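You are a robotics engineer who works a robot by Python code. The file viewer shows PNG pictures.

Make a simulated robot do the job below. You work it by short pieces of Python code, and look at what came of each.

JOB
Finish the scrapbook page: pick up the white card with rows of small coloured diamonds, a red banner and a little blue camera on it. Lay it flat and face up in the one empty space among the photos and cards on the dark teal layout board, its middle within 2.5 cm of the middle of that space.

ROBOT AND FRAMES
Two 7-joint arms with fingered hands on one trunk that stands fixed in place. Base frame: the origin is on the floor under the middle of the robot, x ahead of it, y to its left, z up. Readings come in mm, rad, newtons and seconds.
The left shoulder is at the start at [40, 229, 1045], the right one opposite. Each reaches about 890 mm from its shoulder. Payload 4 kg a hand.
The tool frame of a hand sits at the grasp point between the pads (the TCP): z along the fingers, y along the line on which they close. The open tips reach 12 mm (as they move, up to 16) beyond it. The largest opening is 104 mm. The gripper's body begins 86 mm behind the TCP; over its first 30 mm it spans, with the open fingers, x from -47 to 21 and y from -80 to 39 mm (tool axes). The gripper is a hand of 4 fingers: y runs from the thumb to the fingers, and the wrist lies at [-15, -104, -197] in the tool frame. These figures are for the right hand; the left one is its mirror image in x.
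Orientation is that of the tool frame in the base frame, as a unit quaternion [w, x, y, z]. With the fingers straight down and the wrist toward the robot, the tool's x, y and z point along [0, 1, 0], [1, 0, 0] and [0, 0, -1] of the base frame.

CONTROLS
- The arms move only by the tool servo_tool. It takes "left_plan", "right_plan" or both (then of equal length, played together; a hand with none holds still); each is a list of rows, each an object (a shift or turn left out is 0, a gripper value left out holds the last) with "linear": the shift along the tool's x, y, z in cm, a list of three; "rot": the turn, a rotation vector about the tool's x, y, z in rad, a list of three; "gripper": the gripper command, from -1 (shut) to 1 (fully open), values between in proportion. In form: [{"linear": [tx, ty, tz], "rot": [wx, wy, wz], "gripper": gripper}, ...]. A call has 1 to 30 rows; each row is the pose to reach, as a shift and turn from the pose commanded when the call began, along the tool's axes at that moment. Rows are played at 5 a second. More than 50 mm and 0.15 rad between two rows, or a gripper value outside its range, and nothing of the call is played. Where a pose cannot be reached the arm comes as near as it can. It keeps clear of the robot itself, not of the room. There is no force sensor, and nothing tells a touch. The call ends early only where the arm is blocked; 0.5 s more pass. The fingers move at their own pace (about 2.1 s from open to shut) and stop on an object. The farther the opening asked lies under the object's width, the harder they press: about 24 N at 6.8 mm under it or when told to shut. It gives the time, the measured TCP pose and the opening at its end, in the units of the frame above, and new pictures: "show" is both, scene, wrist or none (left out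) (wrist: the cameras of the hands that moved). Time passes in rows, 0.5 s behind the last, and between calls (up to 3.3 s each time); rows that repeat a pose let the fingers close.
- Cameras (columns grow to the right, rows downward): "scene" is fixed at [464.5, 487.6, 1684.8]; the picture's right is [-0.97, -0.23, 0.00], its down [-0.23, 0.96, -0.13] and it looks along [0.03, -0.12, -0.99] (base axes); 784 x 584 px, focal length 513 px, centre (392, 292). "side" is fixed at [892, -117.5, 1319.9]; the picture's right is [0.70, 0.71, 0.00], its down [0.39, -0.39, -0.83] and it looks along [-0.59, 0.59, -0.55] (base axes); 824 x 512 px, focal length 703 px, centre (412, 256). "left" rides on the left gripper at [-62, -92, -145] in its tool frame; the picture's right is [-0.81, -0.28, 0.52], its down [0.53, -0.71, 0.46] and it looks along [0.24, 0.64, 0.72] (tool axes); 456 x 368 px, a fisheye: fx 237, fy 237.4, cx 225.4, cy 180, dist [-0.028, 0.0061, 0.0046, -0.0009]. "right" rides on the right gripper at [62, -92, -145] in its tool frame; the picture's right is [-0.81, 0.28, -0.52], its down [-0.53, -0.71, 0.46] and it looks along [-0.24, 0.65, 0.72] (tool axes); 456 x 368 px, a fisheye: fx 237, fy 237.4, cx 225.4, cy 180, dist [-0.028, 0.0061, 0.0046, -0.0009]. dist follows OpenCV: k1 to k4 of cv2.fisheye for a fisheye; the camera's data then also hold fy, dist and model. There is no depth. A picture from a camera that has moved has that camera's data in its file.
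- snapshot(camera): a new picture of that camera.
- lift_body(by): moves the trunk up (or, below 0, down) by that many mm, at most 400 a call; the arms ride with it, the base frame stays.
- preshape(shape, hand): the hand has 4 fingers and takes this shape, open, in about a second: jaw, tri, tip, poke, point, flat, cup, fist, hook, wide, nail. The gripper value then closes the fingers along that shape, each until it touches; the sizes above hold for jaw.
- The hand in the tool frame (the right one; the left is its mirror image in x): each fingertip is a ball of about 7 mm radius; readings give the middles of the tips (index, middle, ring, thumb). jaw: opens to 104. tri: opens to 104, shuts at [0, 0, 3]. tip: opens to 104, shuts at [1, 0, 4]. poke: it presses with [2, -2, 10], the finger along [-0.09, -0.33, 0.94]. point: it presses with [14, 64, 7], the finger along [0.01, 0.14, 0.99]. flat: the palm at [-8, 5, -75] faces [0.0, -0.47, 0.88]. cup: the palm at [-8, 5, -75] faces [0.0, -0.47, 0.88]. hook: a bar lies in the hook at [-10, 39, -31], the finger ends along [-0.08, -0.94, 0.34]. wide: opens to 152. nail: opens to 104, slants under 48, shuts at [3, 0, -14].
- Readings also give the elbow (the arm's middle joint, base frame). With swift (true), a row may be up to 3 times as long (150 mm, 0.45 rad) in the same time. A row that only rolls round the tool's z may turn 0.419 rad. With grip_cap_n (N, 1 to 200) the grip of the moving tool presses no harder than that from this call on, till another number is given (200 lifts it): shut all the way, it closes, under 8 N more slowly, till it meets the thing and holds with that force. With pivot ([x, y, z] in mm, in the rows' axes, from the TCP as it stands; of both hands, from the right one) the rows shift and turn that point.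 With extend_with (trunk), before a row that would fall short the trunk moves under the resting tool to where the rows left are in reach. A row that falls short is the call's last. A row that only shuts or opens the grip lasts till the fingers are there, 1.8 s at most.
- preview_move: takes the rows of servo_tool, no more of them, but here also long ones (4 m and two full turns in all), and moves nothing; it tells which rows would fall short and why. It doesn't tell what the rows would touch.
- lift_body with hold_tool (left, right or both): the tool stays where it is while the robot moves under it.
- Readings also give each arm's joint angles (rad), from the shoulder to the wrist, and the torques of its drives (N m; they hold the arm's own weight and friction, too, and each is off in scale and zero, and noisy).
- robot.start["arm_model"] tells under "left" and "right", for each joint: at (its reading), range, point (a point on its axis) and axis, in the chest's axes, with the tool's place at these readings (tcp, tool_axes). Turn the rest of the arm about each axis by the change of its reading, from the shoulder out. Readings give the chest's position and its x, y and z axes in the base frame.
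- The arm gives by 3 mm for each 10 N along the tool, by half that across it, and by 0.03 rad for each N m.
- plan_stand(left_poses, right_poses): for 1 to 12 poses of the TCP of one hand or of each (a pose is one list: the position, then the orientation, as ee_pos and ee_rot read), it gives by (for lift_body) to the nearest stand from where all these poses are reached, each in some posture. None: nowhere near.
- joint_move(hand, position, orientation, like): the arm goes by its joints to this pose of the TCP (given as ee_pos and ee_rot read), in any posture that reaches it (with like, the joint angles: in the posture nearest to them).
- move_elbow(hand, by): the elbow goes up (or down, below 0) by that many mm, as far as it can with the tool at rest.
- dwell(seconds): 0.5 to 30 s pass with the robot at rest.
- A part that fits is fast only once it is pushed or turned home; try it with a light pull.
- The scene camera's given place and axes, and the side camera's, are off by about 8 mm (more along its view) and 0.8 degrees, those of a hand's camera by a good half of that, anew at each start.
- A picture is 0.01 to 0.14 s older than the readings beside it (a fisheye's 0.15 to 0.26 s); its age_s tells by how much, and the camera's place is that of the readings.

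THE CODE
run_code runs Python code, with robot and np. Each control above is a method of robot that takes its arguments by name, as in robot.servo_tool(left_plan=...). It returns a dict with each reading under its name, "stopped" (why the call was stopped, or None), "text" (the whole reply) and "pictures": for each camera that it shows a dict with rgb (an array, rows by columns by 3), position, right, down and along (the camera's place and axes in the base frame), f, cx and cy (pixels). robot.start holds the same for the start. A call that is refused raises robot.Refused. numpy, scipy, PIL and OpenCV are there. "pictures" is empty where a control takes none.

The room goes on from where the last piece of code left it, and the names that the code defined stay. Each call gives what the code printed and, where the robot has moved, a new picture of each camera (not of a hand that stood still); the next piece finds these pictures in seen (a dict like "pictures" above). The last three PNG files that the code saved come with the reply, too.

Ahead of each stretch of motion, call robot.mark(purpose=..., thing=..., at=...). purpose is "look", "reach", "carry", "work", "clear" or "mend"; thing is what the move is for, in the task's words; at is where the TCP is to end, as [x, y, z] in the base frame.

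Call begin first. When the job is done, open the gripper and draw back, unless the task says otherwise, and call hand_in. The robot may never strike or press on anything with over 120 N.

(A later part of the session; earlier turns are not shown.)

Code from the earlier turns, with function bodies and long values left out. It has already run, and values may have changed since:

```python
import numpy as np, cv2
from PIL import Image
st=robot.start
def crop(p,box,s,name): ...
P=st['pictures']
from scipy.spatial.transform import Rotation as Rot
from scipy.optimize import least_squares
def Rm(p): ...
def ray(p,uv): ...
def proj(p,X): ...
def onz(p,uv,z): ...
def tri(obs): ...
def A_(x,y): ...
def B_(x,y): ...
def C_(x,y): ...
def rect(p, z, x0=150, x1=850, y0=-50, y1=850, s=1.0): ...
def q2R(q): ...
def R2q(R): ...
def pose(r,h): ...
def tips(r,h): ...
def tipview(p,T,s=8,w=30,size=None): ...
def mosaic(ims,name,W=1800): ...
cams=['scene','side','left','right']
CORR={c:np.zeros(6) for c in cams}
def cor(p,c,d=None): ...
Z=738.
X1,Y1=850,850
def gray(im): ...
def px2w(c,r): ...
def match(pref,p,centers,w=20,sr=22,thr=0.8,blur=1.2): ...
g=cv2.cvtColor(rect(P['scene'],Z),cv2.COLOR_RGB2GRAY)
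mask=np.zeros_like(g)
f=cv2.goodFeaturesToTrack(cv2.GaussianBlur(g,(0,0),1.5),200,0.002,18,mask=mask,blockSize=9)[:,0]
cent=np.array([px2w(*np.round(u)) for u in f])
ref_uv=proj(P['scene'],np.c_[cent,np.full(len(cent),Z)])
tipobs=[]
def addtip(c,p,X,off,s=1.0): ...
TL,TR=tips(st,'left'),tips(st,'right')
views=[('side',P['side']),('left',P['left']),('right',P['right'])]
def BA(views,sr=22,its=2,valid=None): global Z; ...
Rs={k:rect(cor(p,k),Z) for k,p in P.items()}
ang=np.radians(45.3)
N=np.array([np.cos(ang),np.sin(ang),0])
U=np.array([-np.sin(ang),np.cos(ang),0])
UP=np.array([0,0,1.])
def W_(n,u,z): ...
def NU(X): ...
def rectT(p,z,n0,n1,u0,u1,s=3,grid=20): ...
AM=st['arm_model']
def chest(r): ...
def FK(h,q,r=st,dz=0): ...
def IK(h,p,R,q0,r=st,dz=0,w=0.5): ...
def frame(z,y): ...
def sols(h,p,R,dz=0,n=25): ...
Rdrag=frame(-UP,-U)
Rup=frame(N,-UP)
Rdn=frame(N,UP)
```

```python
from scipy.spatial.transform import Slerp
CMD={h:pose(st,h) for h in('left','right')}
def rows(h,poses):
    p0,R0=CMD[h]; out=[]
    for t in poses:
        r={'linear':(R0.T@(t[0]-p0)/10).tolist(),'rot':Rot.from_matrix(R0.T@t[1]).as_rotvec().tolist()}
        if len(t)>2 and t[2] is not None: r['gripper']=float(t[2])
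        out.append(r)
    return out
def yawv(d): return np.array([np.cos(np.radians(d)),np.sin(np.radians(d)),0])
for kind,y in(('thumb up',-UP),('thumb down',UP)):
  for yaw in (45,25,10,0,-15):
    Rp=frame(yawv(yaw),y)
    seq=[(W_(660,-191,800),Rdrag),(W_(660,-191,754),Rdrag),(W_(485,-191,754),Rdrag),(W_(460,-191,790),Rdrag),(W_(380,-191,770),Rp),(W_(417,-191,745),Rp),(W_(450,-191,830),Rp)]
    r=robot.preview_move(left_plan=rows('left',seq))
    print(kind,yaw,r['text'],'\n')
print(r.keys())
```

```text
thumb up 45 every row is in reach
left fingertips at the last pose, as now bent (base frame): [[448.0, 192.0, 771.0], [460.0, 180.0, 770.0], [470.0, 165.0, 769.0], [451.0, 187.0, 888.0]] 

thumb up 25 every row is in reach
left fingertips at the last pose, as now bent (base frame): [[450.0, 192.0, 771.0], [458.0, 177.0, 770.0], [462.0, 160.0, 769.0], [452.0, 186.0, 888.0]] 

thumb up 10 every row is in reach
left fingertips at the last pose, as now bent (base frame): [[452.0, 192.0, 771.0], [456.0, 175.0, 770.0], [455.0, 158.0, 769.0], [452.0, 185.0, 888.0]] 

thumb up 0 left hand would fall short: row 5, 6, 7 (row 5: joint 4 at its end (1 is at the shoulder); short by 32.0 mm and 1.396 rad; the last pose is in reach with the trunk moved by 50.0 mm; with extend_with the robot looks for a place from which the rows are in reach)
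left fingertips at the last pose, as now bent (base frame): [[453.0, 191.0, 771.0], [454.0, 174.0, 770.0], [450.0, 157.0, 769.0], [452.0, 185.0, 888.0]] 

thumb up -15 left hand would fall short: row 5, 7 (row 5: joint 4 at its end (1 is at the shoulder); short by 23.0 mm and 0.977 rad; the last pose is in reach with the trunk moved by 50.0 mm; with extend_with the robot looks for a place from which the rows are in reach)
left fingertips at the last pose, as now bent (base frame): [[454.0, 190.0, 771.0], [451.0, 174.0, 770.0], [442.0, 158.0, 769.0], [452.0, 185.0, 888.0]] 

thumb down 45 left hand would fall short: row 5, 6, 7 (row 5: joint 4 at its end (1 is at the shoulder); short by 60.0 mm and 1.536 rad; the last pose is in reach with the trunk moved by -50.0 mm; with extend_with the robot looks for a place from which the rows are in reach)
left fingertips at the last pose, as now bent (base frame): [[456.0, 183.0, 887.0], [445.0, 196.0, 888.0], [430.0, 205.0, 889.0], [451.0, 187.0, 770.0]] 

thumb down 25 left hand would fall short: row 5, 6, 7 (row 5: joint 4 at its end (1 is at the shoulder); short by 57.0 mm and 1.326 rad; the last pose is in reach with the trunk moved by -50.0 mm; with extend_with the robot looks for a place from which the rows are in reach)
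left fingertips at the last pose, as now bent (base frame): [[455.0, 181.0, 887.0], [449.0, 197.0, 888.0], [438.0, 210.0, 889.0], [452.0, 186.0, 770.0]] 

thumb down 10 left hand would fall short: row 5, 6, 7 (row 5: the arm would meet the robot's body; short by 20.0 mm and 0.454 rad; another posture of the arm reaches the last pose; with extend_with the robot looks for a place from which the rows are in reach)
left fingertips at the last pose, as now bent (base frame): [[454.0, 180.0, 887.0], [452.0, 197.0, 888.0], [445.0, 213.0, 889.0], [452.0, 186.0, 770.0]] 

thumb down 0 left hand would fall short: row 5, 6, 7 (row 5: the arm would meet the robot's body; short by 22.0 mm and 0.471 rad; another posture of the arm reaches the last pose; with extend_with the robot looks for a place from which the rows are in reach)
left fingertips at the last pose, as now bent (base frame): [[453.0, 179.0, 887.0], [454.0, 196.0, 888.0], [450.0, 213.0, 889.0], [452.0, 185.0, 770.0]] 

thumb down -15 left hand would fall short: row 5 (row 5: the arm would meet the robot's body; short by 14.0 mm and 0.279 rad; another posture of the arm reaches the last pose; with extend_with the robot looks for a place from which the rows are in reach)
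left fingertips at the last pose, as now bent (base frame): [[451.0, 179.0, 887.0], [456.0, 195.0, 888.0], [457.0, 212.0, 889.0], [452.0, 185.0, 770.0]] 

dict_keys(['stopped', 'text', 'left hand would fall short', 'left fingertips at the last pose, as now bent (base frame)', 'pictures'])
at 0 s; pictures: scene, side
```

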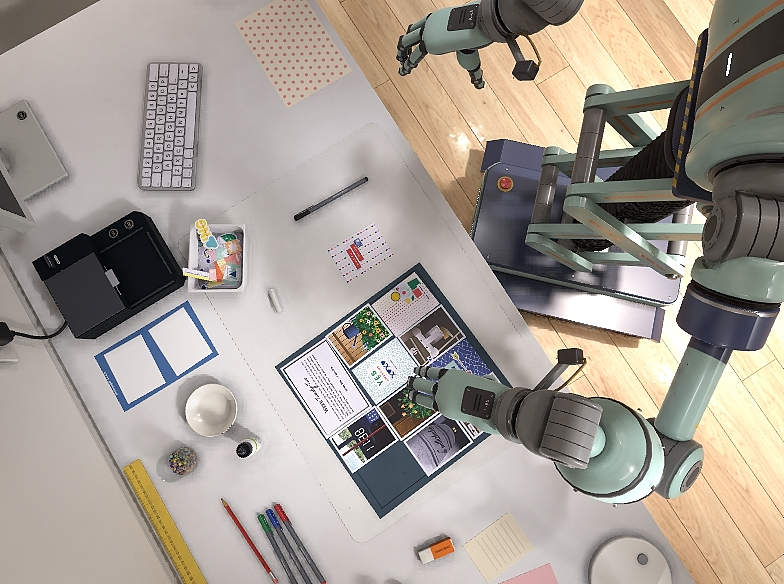

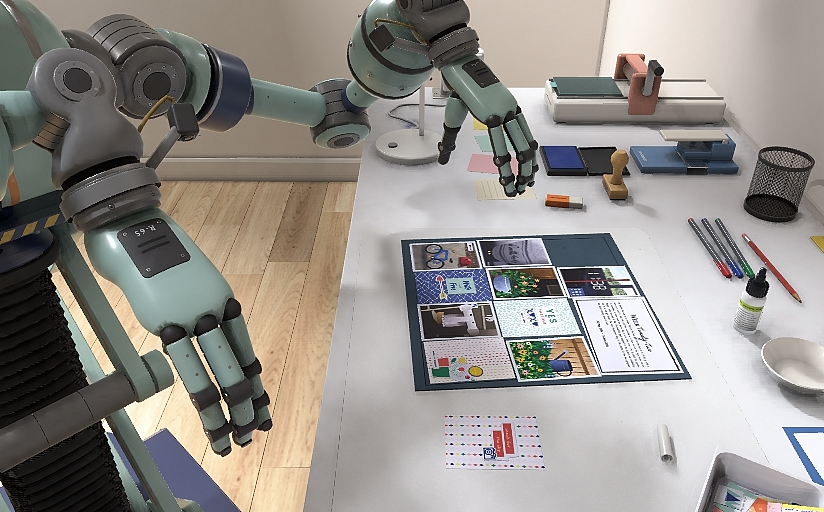

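```python
for h in('left','right'):
    p,R=pose(st,h); a,b,_=FK(h,st[h+'_joint angles']); print(h,R.T@(p-a))
def interp(p0,R0,p1,R1,step=40,ang=.12,n=None):
    a=np.linalg.norm(Rot.from_matrix(R0.T@R1).as_rotvec()); 
    n=n or max(1,int(np.ceil(max(np.linalg.norm(p1-p0)/step,a/ang))))
    S=Slerp([0,1],Rot.from_matrix([R0,R1]))
    return [(p0+(p1-p0)*t,S(t).as_matrix()) for t in np.arange(1,n+1)/n]
def Rtilt(t,yaw=45.3):
    d=yawv(yaw); t=np.radians(t); return frame(d*np.cos(t)-UP*np.sin(t),-d*np.sin(t)-UP*np.cos(t))
key=[(W_(660,-191,800),Rdrag),(W_(660,-191,756),Rdrag),(W_(488,-191,756),Rdrag),(W_(470,-191,790),Rdrag),(W_(375,-191,765),Rup),(W_(410,-191,745),Rup),(W_(470,-170,810),Rtilt(5)),(W_(745,178,795),Rtilt(30,49.3)),(W_(755,178,765),Rtilt(70,49.3)),(W_(690,178,850),Rtilt(65,49.3))]
for dz in(0,100,160):
    print('dz',dz); q=np.array(st['left_joint angles']); p,R=pose(st,'left'); p=p+UP*dz
    for p1,R1 in key:
        em=0
        for a,b in interp(p,R,p1,R1):
            q,e=IK('left',a-b@np.array([0,12.,0]),b,q,dz=dz,w=3); em=max(em,e)
        p,R=p1,R1; pts=FK('left',q,dz=dz)[2]
        print(NU(p).round(),q.round(2),'err',round(em,1),'elbow',pts[3].round(),'n',NU(pts[3])[0].round(),'wrist',pts[5].round())
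```

```text
left [ 0.83220325 12.74815418  2.86813318]
right [ 0.92176627 13.66506024  5.40051727]
dz 0
[ 660. -191.  800.] [ 0.76  0.76 -0.33  1.48  1.23 -1.47 -0.53] err 0.0 elbow [236. 460. 878.] n 493.0 wrist [528. 427. 997.]
[ 660. -191.  756.] [ 0.68  0.75 -0.34  1.45  1.21 -1.39 -0.58] err 0.0 elbow [226. 456. 862.] n 483.0 wrist [528. 427. 953.]
[ 488. -191.  756.] [ 0.4   0.78 -0.33  2.09  1.05 -1.41 -0.1 ] err 0.0 elbow [165. 463. 823.] n 445.0 wrist [407. 305. 953.]
[ 470. -191.  790.] [ 0.46  0.78 -0.33  2.16  1.07 -1.49 -0.01] err 0.0 elbow [178. 463. 831.] n 454.0 wrist [394. 292. 987.]
[ 375. -191.  765.] [ 1.59  0.09 -2.13  2.12  1.06 -1.99 -0.24] err 0.0 elbow [ 385.  233. 1036.] n 437.0 wrist [271. -18. 881.]
[ 410. -191.  745.] [ 1.6   0.15 -2.21  2.09  0.97 -1.9  -0.3 ] err 0.0 elbow [ 384.  256. 1035.] n 452.0 wrist [296.   6. 861.]
[ 470. -170.  810.] [ 1.8   0.41 -2.16  2.23  1.02 -1.79 -0.49] err 0.0 elbow [ 360.  344. 1103.] n 498.0 wrist [331.  72. 943.]
[745. 178. 795.] [ 2.23  1.76 -2.27  1.85  1.1  -1.34 -2.11] err 0.0 elbow [  19.  571. 1003.] n 419.0 wrist [335. 560. 994.]
[755. 178. 765.] [ 1.92  1.25 -2.32  0.98  2.04 -1.55 -2.66] err 0.1 elbow [ 167.  549. 1069.] n 508.0 wrist [443. 684. 990.]
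[690. 178. 850.] [ 2.25  1.56 -2.16  1.5   1.72 -1.81 -2.32] err 0.0 elbow [  73.  573. 1049.] n 458.0 wrist [ 384.  623. 1078.]
dz 100
[ 660. -191.  800.] [ 0.6   0.69 -0.31  1.38  1.16 -1.32 -0.67] err 0.0 elbow [217. 441. 937.] n 466.0 wrist [528. 427. 997.]
[ 660. -191.  756.] [ 0.56  0.66 -0.32  1.31  1.15 -1.24 -0.74] err 0.0 elbow [212. 432. 924.] n 457.0 wrist [528. 427. 953.]
[ 488. -191.  756.] [ 0.22  0.68 -0.32  1.95  0.92 -1.25 -0.28] err 0.0 elbow [127. 436. 882.] n 399.0 wrist [407. 305. 953.]
[ 470. -191.  790.] [ 0.24  0.69 -0.32  2.06  0.91 -1.33 -0.19] err 0.0 elbow [132. 439. 886.] n 405.0 wrist [394. 292. 987.]
[ 375. -191.  765.] [ 1.31  0.11 -2.18  1.92  0.77 -1.99 -0.32] err 0.1 elbow [ 368.  240. 1037.] n 430.0 wrist [271. -18. 881.]
[ 410. -191.  745.] [ 1.31  0.16 -2.23  1.87  0.71 -1.89 -0.36] err 0.0 elbow [ 368.  259. 1039.] n 443.0 wrist [296.   6. 861.]
[ 470. -170.  810.] [ 1.52  0.4  -2.19  2.08  0.77 -1.79 -0.48] err 0.0 elbow [ 365.  340. 1109.] n 498.0 wrist [331.  72. 943.]
[745. 178. 795.] [ 1.96  1.64 -2.38  1.76  1.05 -0.98 -1.93] err 0.0 elbow [  46.  573. 1123.] n 440.0 wrist [335. 560. 994.]
[755. 178. 765.] [ 1.58  1.16 -2.28  0.84  2.2  -1.35 -2.78] err 0.1 elbow [ 199.  535. 1127.] n 520.0 wrist [443. 684. 990.]
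[690. 178. 850.] [ 1.96  1.54 -2.17  1.48  1.75 -1.51 -2.37] err 0.1 elbow [  78.  572. 1142.] n 462.0 wrist [ 384.  623. 1078.]
dz 160
[ 660. -191.  800.] [ 0.55  0.63 -0.29  1.28  1.13 -1.23 -0.77] err 0.0 elbow [211. 425. 977.] n 451.0 wrist [528. 427. 997.]
[ 660. -191.  756.] [ 0.53  0.59 -0.3   1.17  1.13 -1.15 -0.86] err 0.0 elbow [211. 413. 967.] n 442.0 wrist [528. 427. 953.]
[ 488. -191.  756.] [ 0.15  0.6  -0.32  1.83  0.86 -1.15 -0.4 ] err 0.0 elbow [111. 414. 921.] n 372.0 wrist [407. 305. 953.]
[ 470. -191.  790.] [ 0.15  0.61 -0.3   1.95  0.85 -1.23 -0.31] err 0.0 elbow [110. 418. 924.] n 375.0 wrist [394. 292. 987.]
[ 375. -191.  765.] [ 1.08  0.15 -2.1   1.76  0.52 -1.99 -0.46] err 0.1 elbow [ 336.  255. 1028.] n 418.0 wrist [271. -18. 881.]
[ 410. -191.  745.] [ 1.09  0.2  -2.13  1.7   0.48 -1.88 -0.49] err 0.0 elbow [ 336.  271. 1031.] n 429.0 wrist [296.   6. 861.]
[ 470. -170.  810.] [ 1.27  0.44 -2.08  1.95  0.56 -1.82 -0.59] err 0.0 elbow [ 344.  350. 1094.] n 491.0 wrist [331.  72. 943.]
[745. 178. 795.] [ 1.58  1.51 -2.23  1.66  1.01 -0.77 -1.78] err 0.0 elbow [  83.  571. 1186.] n 464.0 wrist [335. 560. 994.]
[755. 178. 765.] [ 1.28  1.07 -2.04  0.65  2.2  -1.32 -2.86] err 0.1 elbow [ 216.  518. 1137.] n 520.0 wrist [443. 684. 990.]
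[690. 178. 850.] [ 1.6   1.49 -1.99  1.43  1.78 -1.34 -2.4 ] err 0.1 elbow [  94.  570. 1194.] n 471.0 wrist [ 384.  623. 1078.]
at 0 s; pictures: none, as the robot has not moved
```

```python
for dz in(0,100,180):
  for yaw,tl in((45,0),(25,0),(15,0),(5,0),(25,8)):
    key=[(W_(660,-191,800),Rdrag),(W_(488,-191,756),Rdrag),(W_(470,-191,790),Rdrag),(W_(380,-191,760),Rtilt(tl,yaw)),(W_(410,-191,745),Rtilt(tl,yaw))]
    q=np.array(st['left_joint angles']); p,R=pose(st,'left'); p=p+UP*dz
    for i,(p1,R1) in enumerate(key):
        em=0
        for a,b in interp(p,R,p1,R1):
            q,e=IK('left',a-b@np.array([0,12.,0]),b,q,dz=dz,w=3); em=max(em,e)
        p,R=p1,R1; pts=FK('left',q,dz=dz)[2]
        if i>=3: print(dz,yaw,tl,q.round(2),'err',round(em,1),'elbow',pts[3].round(),'wrist',pts[5].round())
crop(P['scene'],(460,0,784,400),3,'a.png')
```

```text
0 45 0 [ 1.58  0.11 -2.14  2.12  1.02 -1.99 -0.26] err 0.0 elbow [ 385.  239. 1031.] wrist [274. -14. 876.]
0 45 0 [ 1.59  0.16 -2.2   2.09  0.96 -1.92 -0.31] err 0.0 elbow [ 384.  259. 1032.] wrist [295.   7. 861.]
0 25 0 [ 1.54  0.22 -2.19  2.33  0.67 -1.99 -0.49] err 0.0 elbow [ 380.  281. 1016.] wrist [231.  39. 876.]
0 25 0 [ 1.56  0.29 -2.25  2.3   0.6  -1.89 -0.52] err 0.0 elbow [ 376.  304. 1022.] wrist [252.  60. 861.]
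0 15 0 [ 1.45  0.36 -2.16  2.42  0.41 -1.99 -0.73] err 0.0 elbow [366. 327. 987.] wrist [216.  70. 876.]
0 15 0 [ 1.47  0.44 -2.22  2.38  0.34 -1.88 -0.76] err 0.0 elbow [359. 352. 995.] wrist [238.  92. 861.]
0 5 0 [ 1.    0.64 -1.78  2.49 -0.04 -1.92 -1.36] err 0.9 elbow [284. 411. 880.] wrist [208. 103. 876.]
0 5 0 [ 1.02  0.74 -1.79  2.45 -0.05 -1.78 -1.36] err 0.0 elbow [270. 438. 893.] wrist [229. 125. 861.]
0 25 8 [ 1.41  0.38 -1.97  2.36  0.64 -1.99 -0.71] err 0.0 elbow [364. 331. 980.] wrist [247.  47. 903.]
0 25 8 [ 1.43  0.46 -2.02  2.32  0.58 -1.89 -0.76] err 0.0 elbow [355. 357. 985.] wrist [268.  68. 888.]
100 45 0 [ 1.28  0.13 -2.17  1.91  0.73 -1.99 -0.35] err 0.0 elbow [ 366.  247. 1030.] wrist [274. -14. 876.]
100 45 0 [ 1.29  0.17 -2.21  1.87  0.69 -1.9  -0.38] err 0.0 elbow [ 365.  264. 1033.] wrist [295.   7. 861.]
100 25 0 [ 0.63  0.47 -1.58  2.11 -0.26 -1.99 -1.31] err 0.1 elbow [228. 356. 884.] wrist [231.  39. 876.]
100 25 0 [ 0.64  0.52 -1.56  2.07 -0.24 -1.88 -1.3 ] err 0.0 elbow [226. 375. 892.] wrist [252.  60. 861.]
100 15 0 [ 0.73  0.56 -1.72  2.19 -0.24 -1.87 -1.3 ] err 0.0 elbow [241. 384. 911.] wrist [216.  70. 876.]
100 15 0 [ 0.74  0.62 -1.72  2.14 -0.22 -1.76 -1.28] err 0.0 elbow [238. 403. 921.] wrist [238.  92. 861.]
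100 5 0 [ 0.65  0.67 -1.66  2.25 -0.33 -1.67 -1.45] err 0.0 elbow [212. 419. 912.] wrist [208. 104. 876.]
100 5 0 [ 0.66  0.73 -1.65  2.2  -0.31 -1.56 -1.43] err 0.0 elbow [209. 435. 924.] wrist [229. 125. 861.]
100 25 8 [ 0.78  0.49 -1.64  2.16  0.03 -1.97 -1.19] err 0.0 elbow [261. 363. 915.] wrist [247.  47. 903.]
100 25 8 [ 0.79  0.55 -1.63  2.11  0.03 -1.86 -1.2 ] err 0.0 elbow [257. 383. 924.] wrist [268.  68. 888.]
180 45 0 [ 0.47  0.27 -1.43  1.69 -0.3  -1.99 -1.13] err 0.1 elbow [199. 290. 924.] wrist [274. -14. 876.]
180 45 0 [ 0.49  0.3  -1.41  1.64 -0.28 -1.9  -1.13] err 0.0 elbow [202. 303. 928.] wrist [295.   7. 861.]
180 25 0 [ 0.53  0.44 -1.61  1.88 -0.34 -1.8  -1.22] err 0.0 elbow [204. 347. 944.] wrist [231.  39. 876.]
180 25 0 [ 0.55  0.48 -1.59  1.82 -0.32 -1.71 -1.2 ] err 0.0 elbow [205. 361. 951.] wrist [252.  60. 861.]
180 15 0 [ 0.48  0.53 -1.58  1.95 -0.43 -1.64 -1.34] err 0.0 elbow [183. 377. 947.] wrist [216.  70. 876.]
180 15 0 [ 0.49  0.57 -1.56  1.9  -0.4  -1.55 -1.32] err 0.0 elbow [185. 390. 955.] wrist [238.  92. 861.]
180 5 0 [ 0.41  0.63 -1.52  2.01 -0.49 -1.45 -1.46] err 0.0 elbow [159. 407. 953.] wrist [208. 104. 876.]
180 5 0 [ 0.43  0.67 -1.51  1.95 -0.47 -1.36 -1.43] err 0.0 elbow [162. 418. 962.] wrist [229. 125. 861.]
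180 25 8 [ 0.54  0.47 -1.54  1.94 -0.18 -1.77 -1.26] err 0.0 elbow [206. 357. 950.] wrist [247.  47. 903.]
180 25 8 [ 0.56  0.51 -1.52  1.89 -0.16 -1.67 -1.26] err 0.0 elbow [207. 371. 957.] wrist [268.  68. 888.]
at 0 s; pictures: a.png
```

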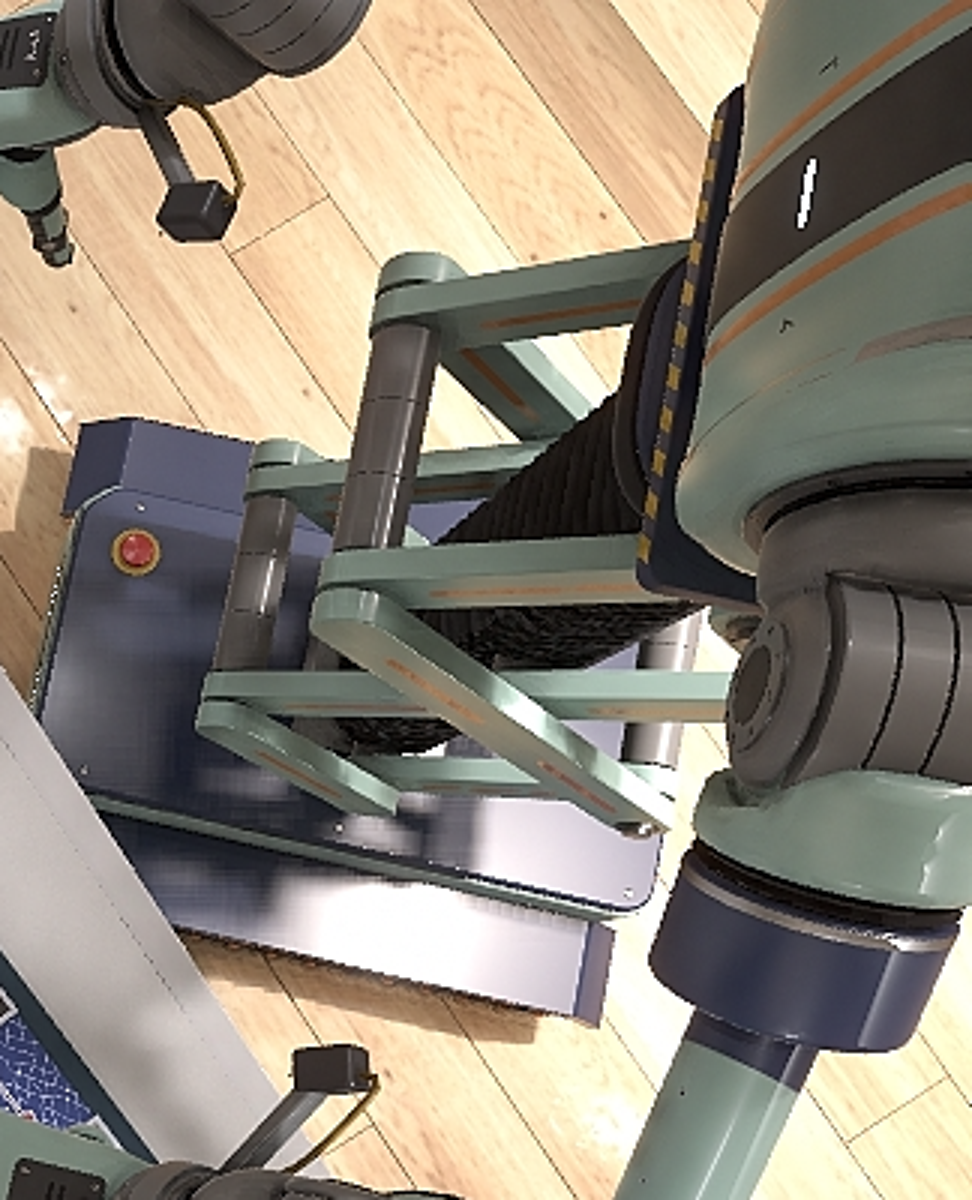

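```python
LOG=[]
def status(r,h='left'):
    p,R=pose(r,h); pc,Rc=CMD[h]
    print('t',r['time'],'stopped',r['stopped'],'| tcp nu',NU(p).round(1),'meas-cmd',NU(p-pc).round(2),'rot',Rot.from_matrix(R@Rc.T).as_rotvec().round(4),'w',r[h+'_width'])
    print(' q',r[h+'_joint angles'],'elbow',r[h+'_elbow'],'chest',r['chest position']); print(' tau',r[h+'_joint torques']); print(' tips tool',r[h+'_fingertips']); print(' tips nu',NU(tips(r,h)).round(1).tolist())
def go(poses,h='left',check=True,**kw):
    rw=rows(h,poses)
    if check:
        t=robot.preview_move(**{h+'_plan':rw})['text']
        if not t.startswith('every row'): print('PREVIEW',t); return None
    r=robot.servo_tool(**{h+'_plan':rw},**kw); CMD[h]=(poses[-1][0],poses[-1][1]); LOG.append((r,CMD[h])); status(r,h)
    if r['stopped']: print(r['text'])
    return r
def gw(w): return w/52.-1
def ease(n):
    t=np.arange(1,n+1)/n; return 0.5*t+0.5*(3*t**2-2*t**3)
def bez(P_,t):
    P_=[np.array(x,float) for x in P_]
    while len(P_)>1: P_=[a+(b-a)*t for a,b in zip(P_[:-1],P_[1:])]
    return P_[0]
def slerp(R0,R1,t): return Slerp([0,1],Rot.from_matrix([R0,R1]))(np.clip(t,0,1)).as_matrix()
goal=W_(658,-191,Z+13+22)
robot.mark(purpose='reach',thing='white card with coloured diamonds',at=goal.tolist())
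r=robot.lift_body(by=150,hold_tool='left'); status(r); print(r['text'])
if np.linalg.norm(pose(r,'left')[0]-CMD['left'][0])<8:
    CMD['left']=pose(r,'left'); p0,R0=CMD['left']
    ps=[(bez([p0,goal+UP*90,goal],t),slerp(R0,Rdrag,t*1.1),gw(30)) for t in ease(12)]
    r=go(ps)
```

```text
t 2.9 stopped None | tcp nu [619.   89.9 919.8] meas-cmd [-0.71 -0.28 -2.4 ] rot [-0.      0.0028  0.    ] w 103.7
 q [-0.361, 0.766, 0.759, 2.157, 1.019, -1.477, -0.028] elbow [-23.9, 484.5, 967.6] chest [15.6, -1.1, 1193.7]
 tau [3.72, 13.92, 7.74, 2.78, 0.04, 0.38, 0.15]
 tips tool [[-5.6, 58.3, 2.5], [11.8, 58.8, 4.0], [28.2, 60.0, -0.1], [-0.1, -58.3, 1.2]]
 tips nu [[656.3, 44.7, 917.0], [668.9, 56.7, 915.6], [681.4, 67.4, 919.7], [577.7, 131.0, 918.8]]
time: 2.9
left_ee_pos: [371.5, 503.2, 919.8]
left_ee_rot: [-0.002, 0.705, 0.709, -0.001]
left_width: 103.7
left_shape: jaw
left_fingertips: [[-5.6, 58.3, 2.5], [11.8, 58.8, 4.0], [28.2, 60.0, -0.1], [-0.1, -58.3, 1.2]]
left_joint angles: [-0.361, 0.766, 0.759, 2.157, 1.019, -1.477, -0.028]
left_joint torques: [3.72, 13.92, 7.74, 2.78, 0.04, 0.38, 0.15]
left_elbow: [-23.9, 484.5, 967.6]
right_ee_pos: [499.6, 50.1, 1096.1]
right_ee_rot: [0.0, 0.707, 0.708, -0.001]
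right_width: 103.8
right_shape: jaw
right_fingertips: [[6.5, 58.6, 3.4], [-10.8, 59.5, 4.1], [-28.1, 58.9, 0.3], [0.3, -58.7, 2.9]]
right_joint angles: [1.866, 0.239, -1.566, 1.873, -1.932, 1.599, -1.517]
right_joint torques: [17.75, 1.28, 9.15, -1.15, -0.41, 0.09, 0.18]
right_elbow: [368.2, -280.5, 1295.2]
trunk travel left (down, up): [-400.0, 107.0]
chest position: [15.6, -1.1, 1193.7]
chest axes: [[0.9999, 0.0003, -0.0133], [-0.0003, 1.0, 0.0001], [0.0133, -0.0001, 0.9999]]
t 6.4 stopped None | tcp nu [ 656.8 -189.6  782.4] meas-cmd [-1.16  1.38  3.75] rot [ 0.0042 -0.0048 -0.0003] w 30.1
 q [0.504, 0.627, -0.276, 1.342, 1.105, -1.22, -0.747] elbow [203.3, 421.9, 962.7] chest [16.4, 0.6, 1195.6]
 tau [15.16, 9.1, 7.23, 4.35, 0.45, 0.33, 0.11]
 tips tool [[-5.4, 22.5, 4.2], [10.9, 22.0, 4.2], [27.2, 23.7, 1.0], [0.4, -22.6, 3.1]]
 tips nu [[651.5, -212.1, 778.2], [667.8, -211.6, 778.3], [684.0, -213.3, 781.6], [657.3, -167.0, 779.3]]
at 6 s; pictures: scene, right, left, side
```

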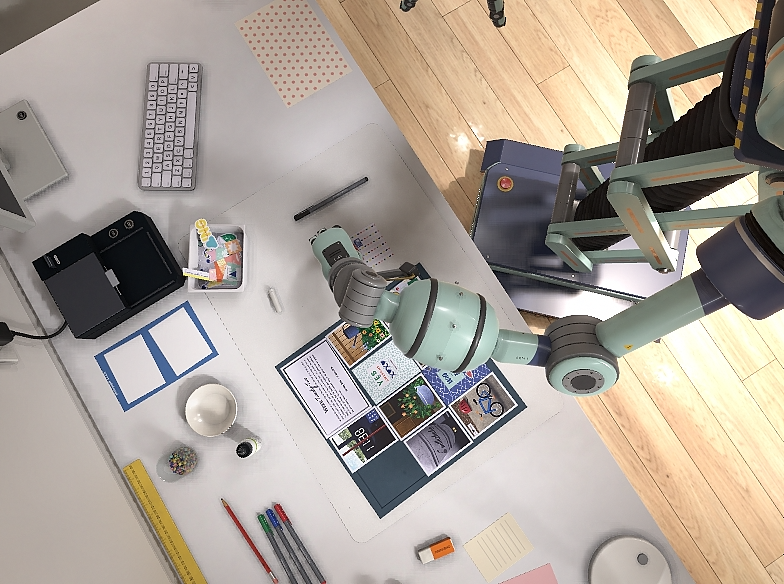

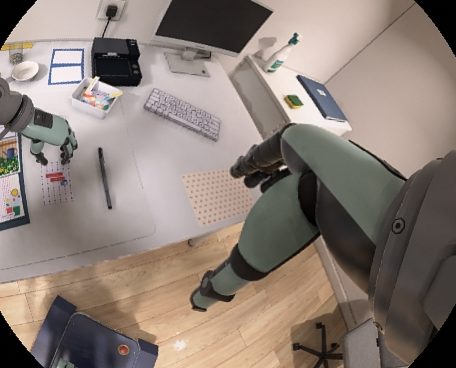

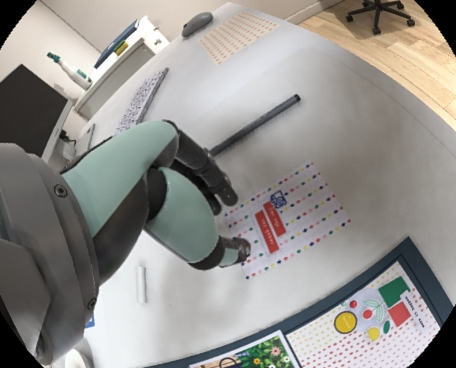

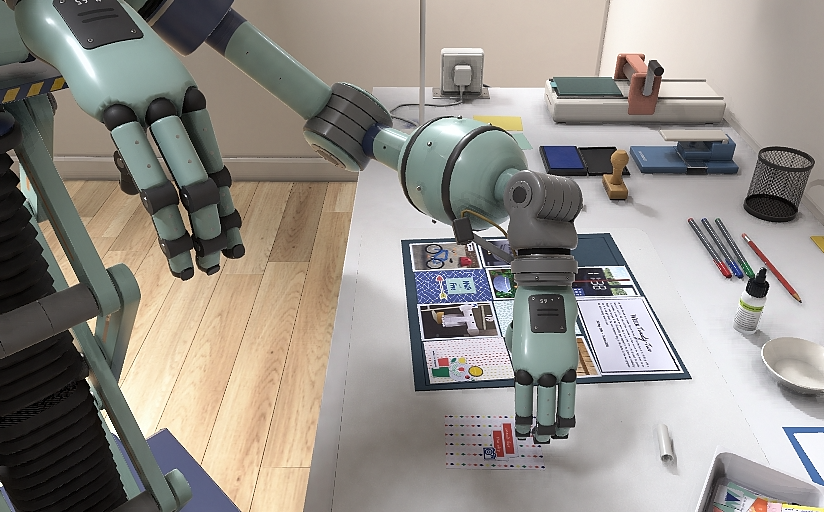

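```python
S1=dict(seen); r1=r
sn=robot.snapshot(camera='left'); print({k:v for k,v in sn.items() if k not in('pictures','text')})
views.append(('left',sn['pictures']['left'])); views.append(('right',S1['right']))
s=BA(views,sr=8,its=2)
o=[tipview(cor(views[3][1],'left'),tips(r1,'left'),8,25),tipview(cor(S1['side'],'side'),tips(r1,'left'),10,25)]
print(mosaic([a for a,b in o],'a.png'),[b for a,b in o])
mosaic([rectT(cor(p,c),Z,400,700,-300,-100,3) for c,p in [('scene',P['scene']),('side',P['side']),views[3]]],'b.png')
```

```text
{'stopped': None, 'taken': ''}
side 163 0.07 [ 0.  0.  0. -0.  0. -0.]
left 112 0.13 [ 0.142  0.369 -0.384 -0.001  0.002  0.001]
right 26 0.1 [ 0.102 -0.193 -0.019  0.     0.001  0.   ]
left 24 0.1 [-0.007 -0.571  0.277  0.001 -0.002 -0.001]
right 30 0.08 [ 0.025  0.022 -0.16   0.    -0.     0.   ]
  tip side [ 0.3 -1.7]  tip side [-0.2 -1.1]  tip side [-1.8  0.3]  tip side [-1.   1.1]  tip side [ 0.  -0.5]  tip scene [-1.1 -0.5]  tip scene [0.1 0.4]  tip scene [ 0.9 -0.7]  tip left [-0.4  0.4]  tip left [-0.   0.9]  tip left [-0.8 -1. ]  tip right [-0.8  0.9]  tip right [-0.1  0.5]  tip right [ 0.9 -1.9]
Z 743.2190846995535 +- 0.6525214029461579
scene [-9.4073e+00  8.0380e-01 -4.4009e+00  1.8000e-03  1.9000e-03  6.4000e-03]
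side [-1.1055e+00 -7.6091e+00  4.4381e+00 -1.5000e-03 -3.5000e-03 -4.8000e-03]
left [-4.6853e+00 -2.0970e-01 -2.2956e+00 -7.1000e-03 -2.5000e-03  2.0000e-03]
right [ 1.5420e-01 -2.2755e+00 -3.4620e-01 -2.0000e-04  2.7000e-03  1.8000e-03]
[(0, 0), (744, 0)] [(172, 172), (495, 375)]
at 6 s; pictures: a.png, b.png
```

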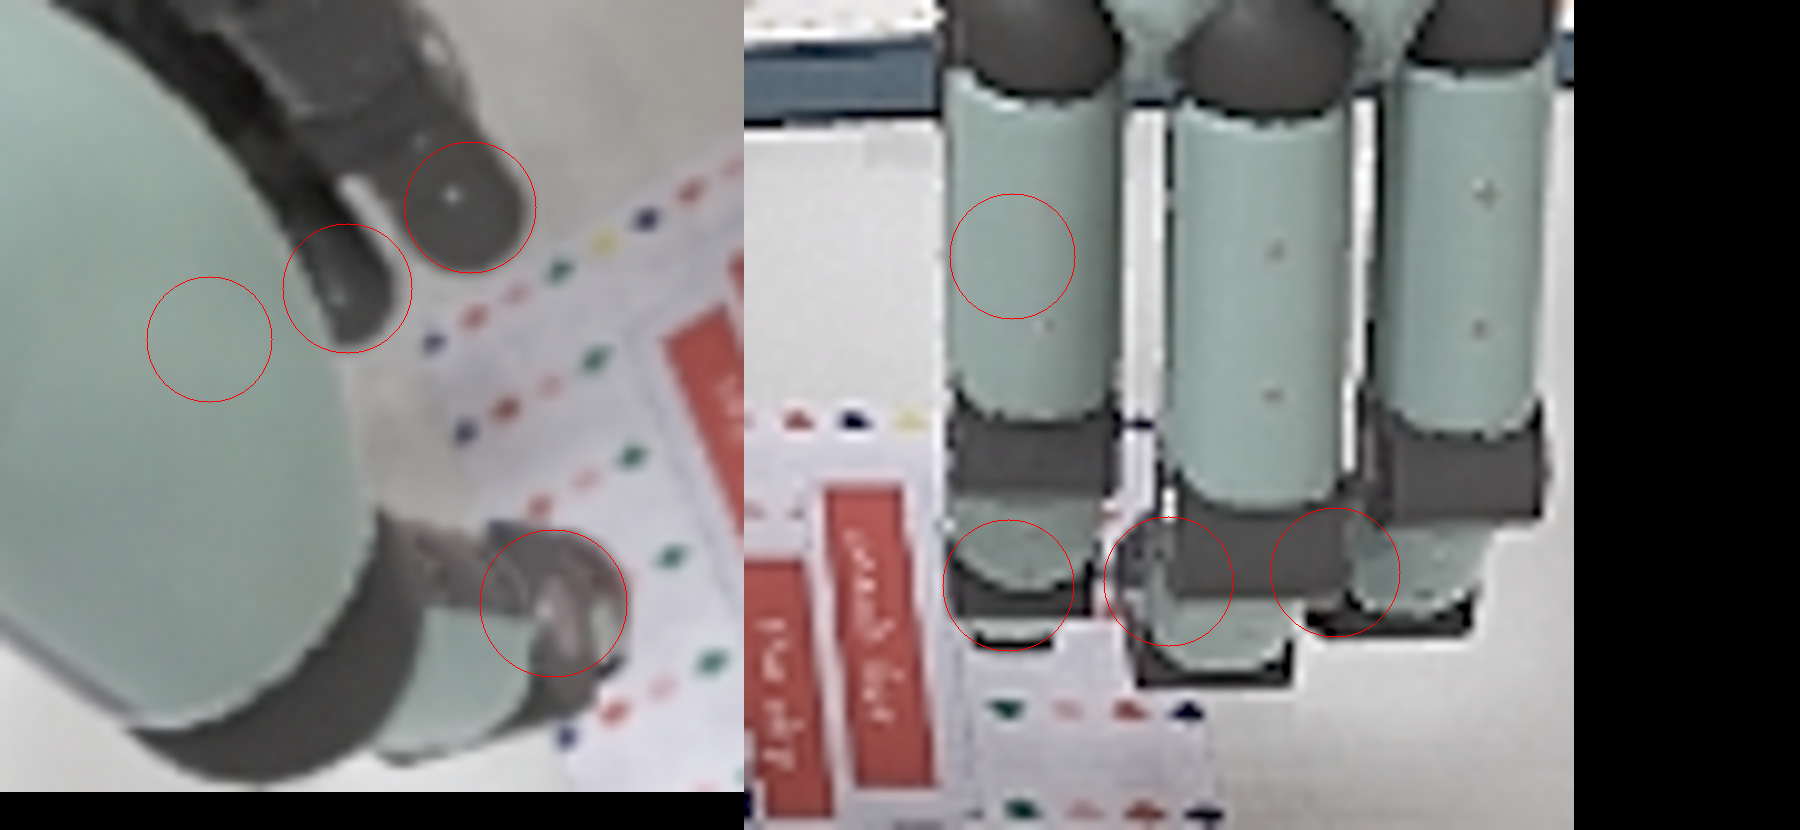

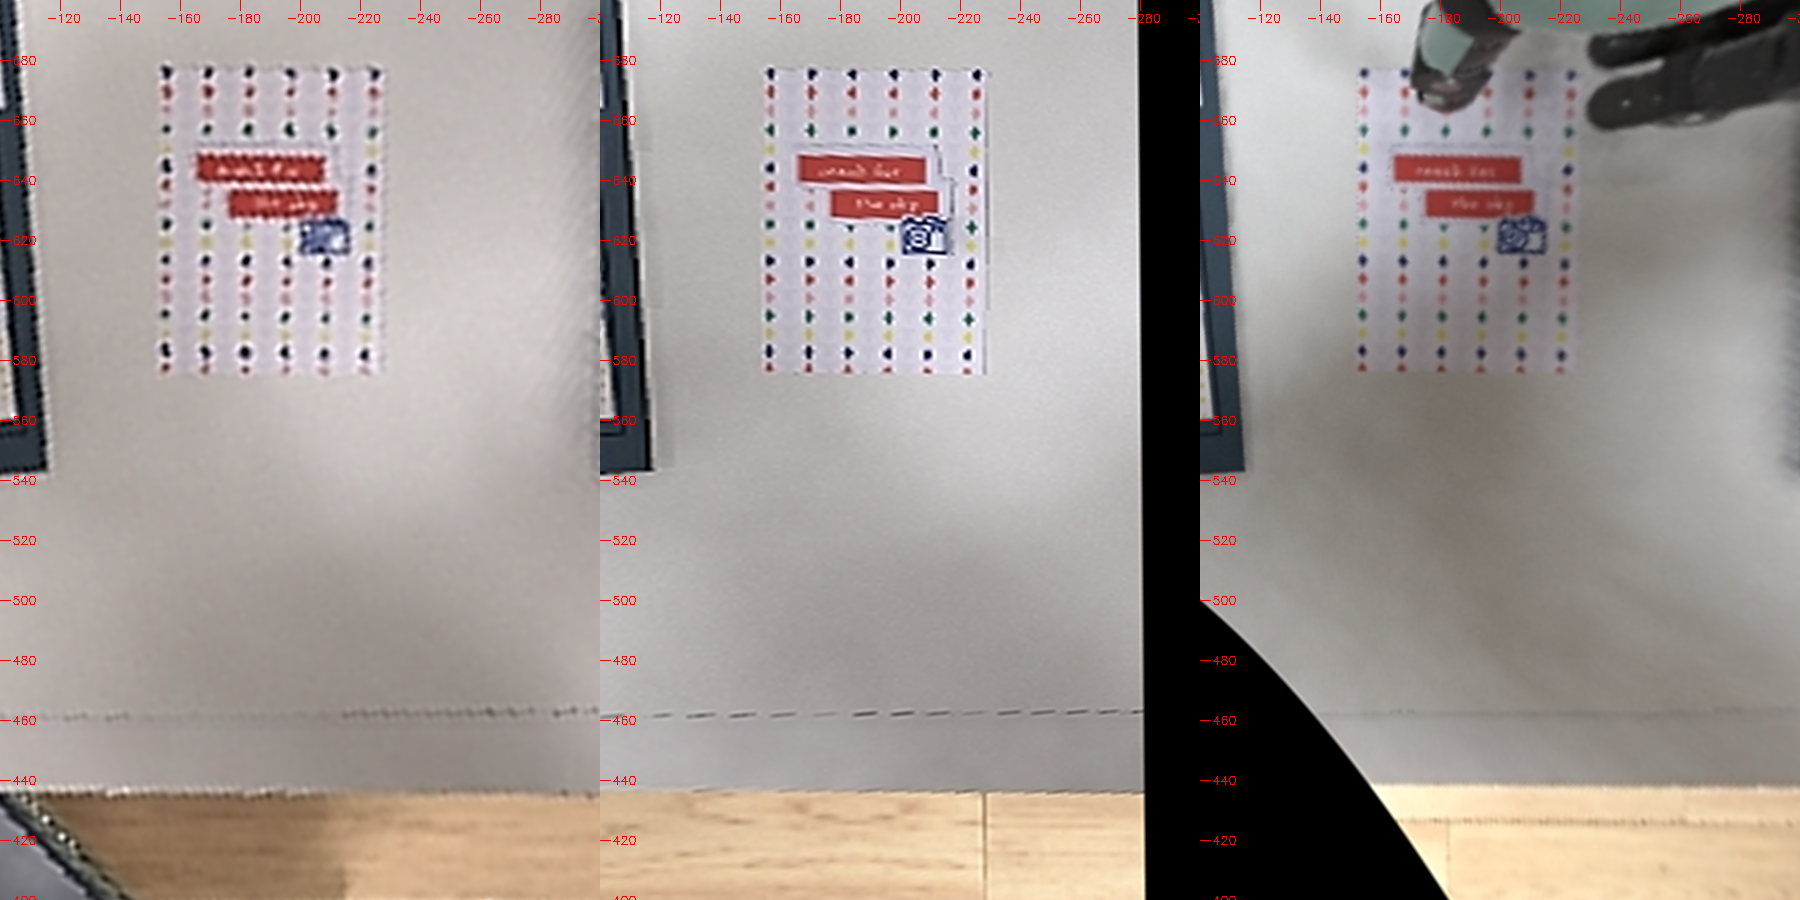

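```python
CMD['left']=pose(r1,'left')
Rd=Rdrag@Rot.from_rotvec([-0.022,0,0]).as_matrix()
p0,R0=CMD['left']; pc=W_(655,-190.5,750.7)
robot.mark(purpose='reach',thing='white card with coloured diamonds',at=pc.tolist())
ps=[(W_(656,-190,770),slerp(R0,Rd,.6)),(W_(655,-190.5,760),Rd),(W_(655,-190.5,755),Rd),(W_(655,-190.5,752.5),Rd),(pc,Rd)]
r=go(ps); r2=r
```

```text
t 7.6 stopped None | tcp nu [ 655.5 -191.   753.2] meas-cmd [ 0.49 -0.46  2.5 ] rot [-0.0003  0.0068 -0.0048] w 30.8
 q [0.49, 0.595, -0.274, 1.264, 1.124, -1.164, -0.82] elbow [200.9, 415.3, 955.3] chest [14.4, -0.0, 1194.7]
 tau [12.17, 6.89, 4.52, 2.37, -0.06, 0.11, 0.13]
 tips tool [[-5.4, 22.5, 4.2], [10.9, 22.0, 4.2], [27.2, 23.7, 1.0], [0.4, -22.6, 3.1]]
 tips nu [[650.0, -213.5, 749.4], [666.3, -213.1, 749.3], [682.6, -214.8, 752.5], [656.0, -168.4, 749.7]]
at 8 s; pictures: scene, left, side
```

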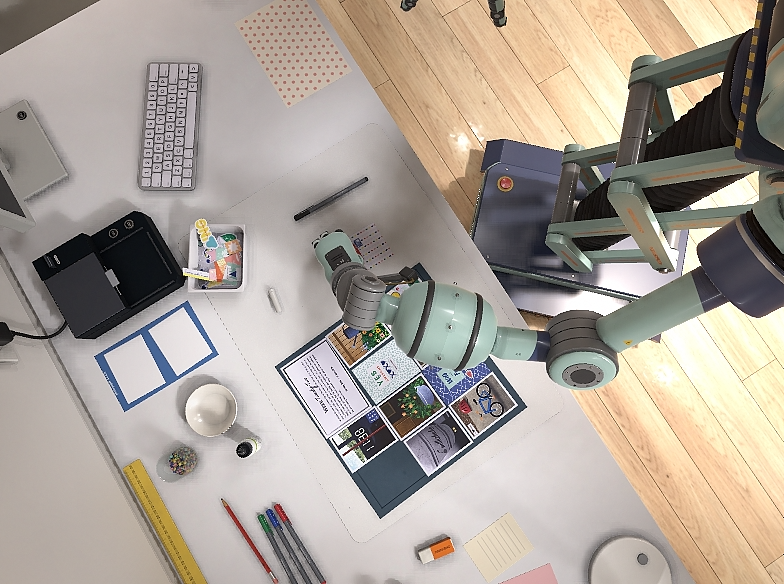

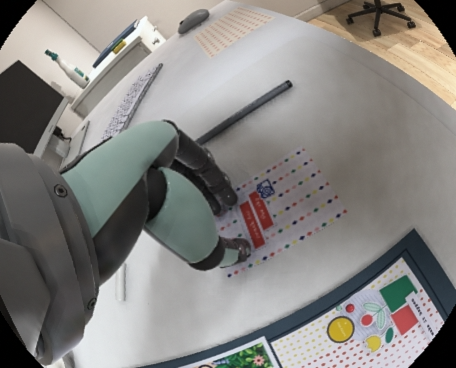

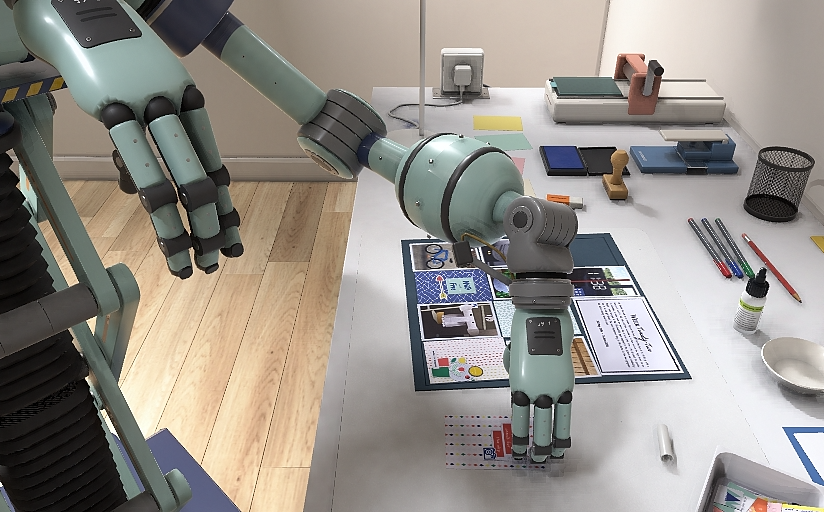

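```python
pe=W_(655-174,-190.5,750.9)
robot.mark(purpose='work',thing='white card: slide it over the desk edge',at=pe.tolist())
t=np.arange(1,14)/13; t=0.3*t+0.7*(3*t**2-2*t**3)
r=go([(pc+(pe-pc)*k,Rd) for k in t]); r3=r
def look(n0,n1,u0,u1,z,s=4,name='a.png',cs=('scene','side','left')):
    ps={c:robot.snapshot(camera=c)['pictures'][c] for c in cs}
    mosaic([rectT(cor(ps[c],c),z,n0,n1,u0,u1,s) for c in cs],name); return ps
ps3=look(370,560,-265,-115,742.2)
```

```text
t 10.5 stopped None | tcp nu [ 480.8 -193.   754.4] meas-cmd [-0.18 -2.51  3.5 ] rot [-0.0003  0.0068 -0.0048] w 30.6
 q [0.127, 0.579, -0.302, 1.894, 0.838, -1.164, -0.374] elbow [105.8, 409.6, 905.9] chest [14.7, 0.2, 1194.6]
 tau [6.65, 5.72, 4.03, 2.82, 0.29, -0.21, 0.23]
 tips tool [[-5.4, 22.5, 4.2], [10.9, 22.0, 4.2], [27.2, 23.7, 1.0], [1.2, -23.5, 2.9]]
 tips nu [[475.3, -215.6, 750.6], [491.6, -215.1, 750.5], [507.9, -216.9, 753.7], [482.1, -169.6, 751.1]]
at 11 s; pictures: scene, left, side, a.png
```

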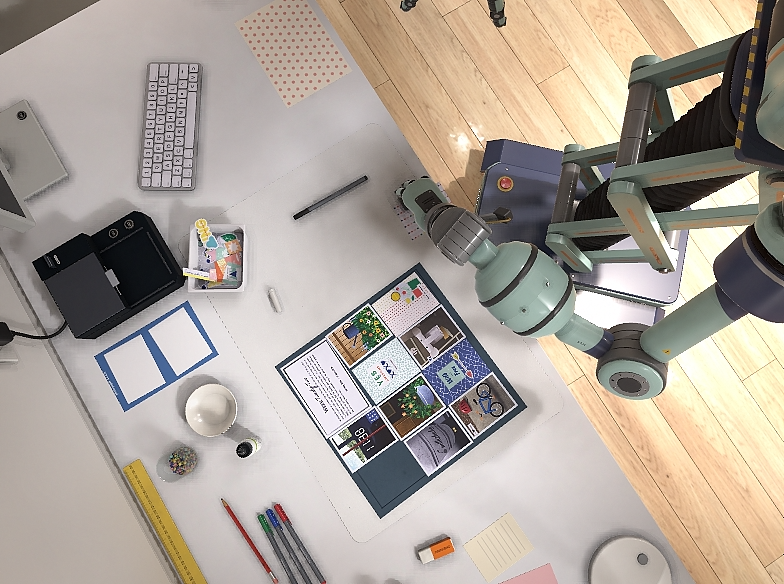

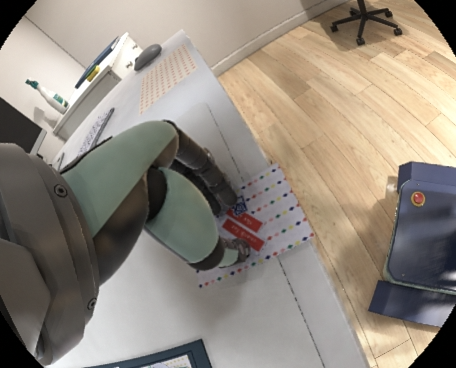

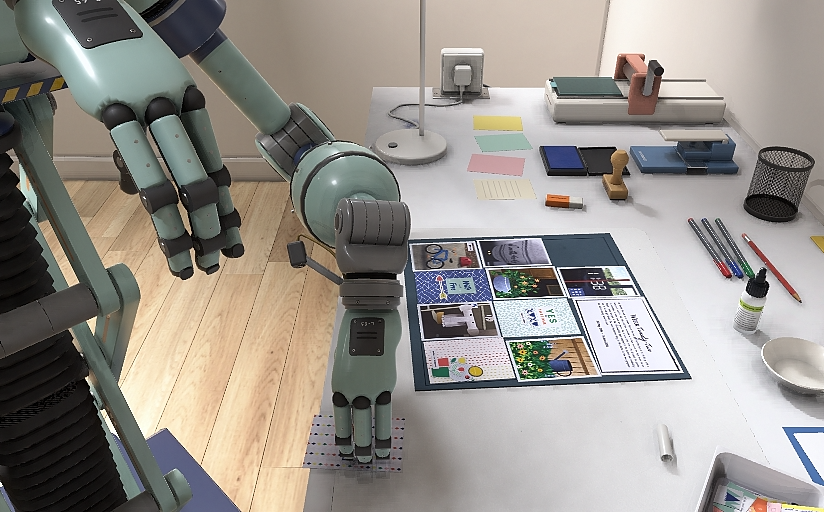

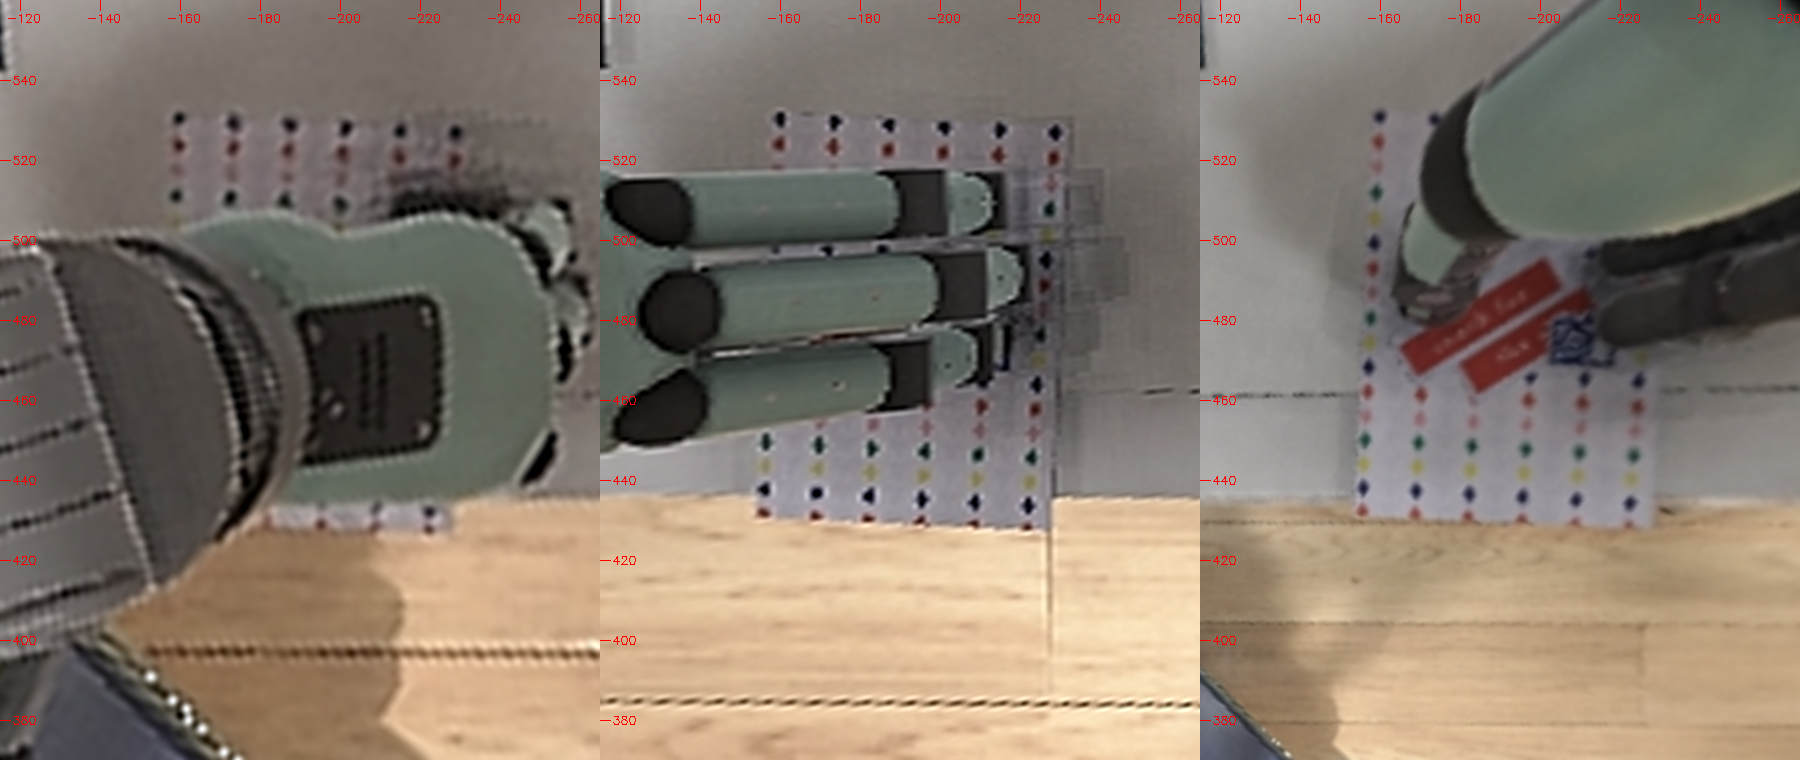

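```python
crop(ps3['left'],(185,150,325,295),8,'a.png')
a=P['scene']['rgb'].astype(int); b=ps3['scene']['rgb'].astype(int)
d=np.clip(128+2*(b-a),0,255).astype(np.uint8)
Image.fromarray(d[:,:600]).resize((1500,1460),Image.BICUBIC).save('b.png')
mosaic([rectT(cor(P['side'],'side'),742.2,570,685,-235,-145,8),rectT(cor(views[3][1],'left'),742.2,570,685,-235,-145,8)],'c.png')
```

```text
at 11 s; pictures: a.png, b.png, c.png
```

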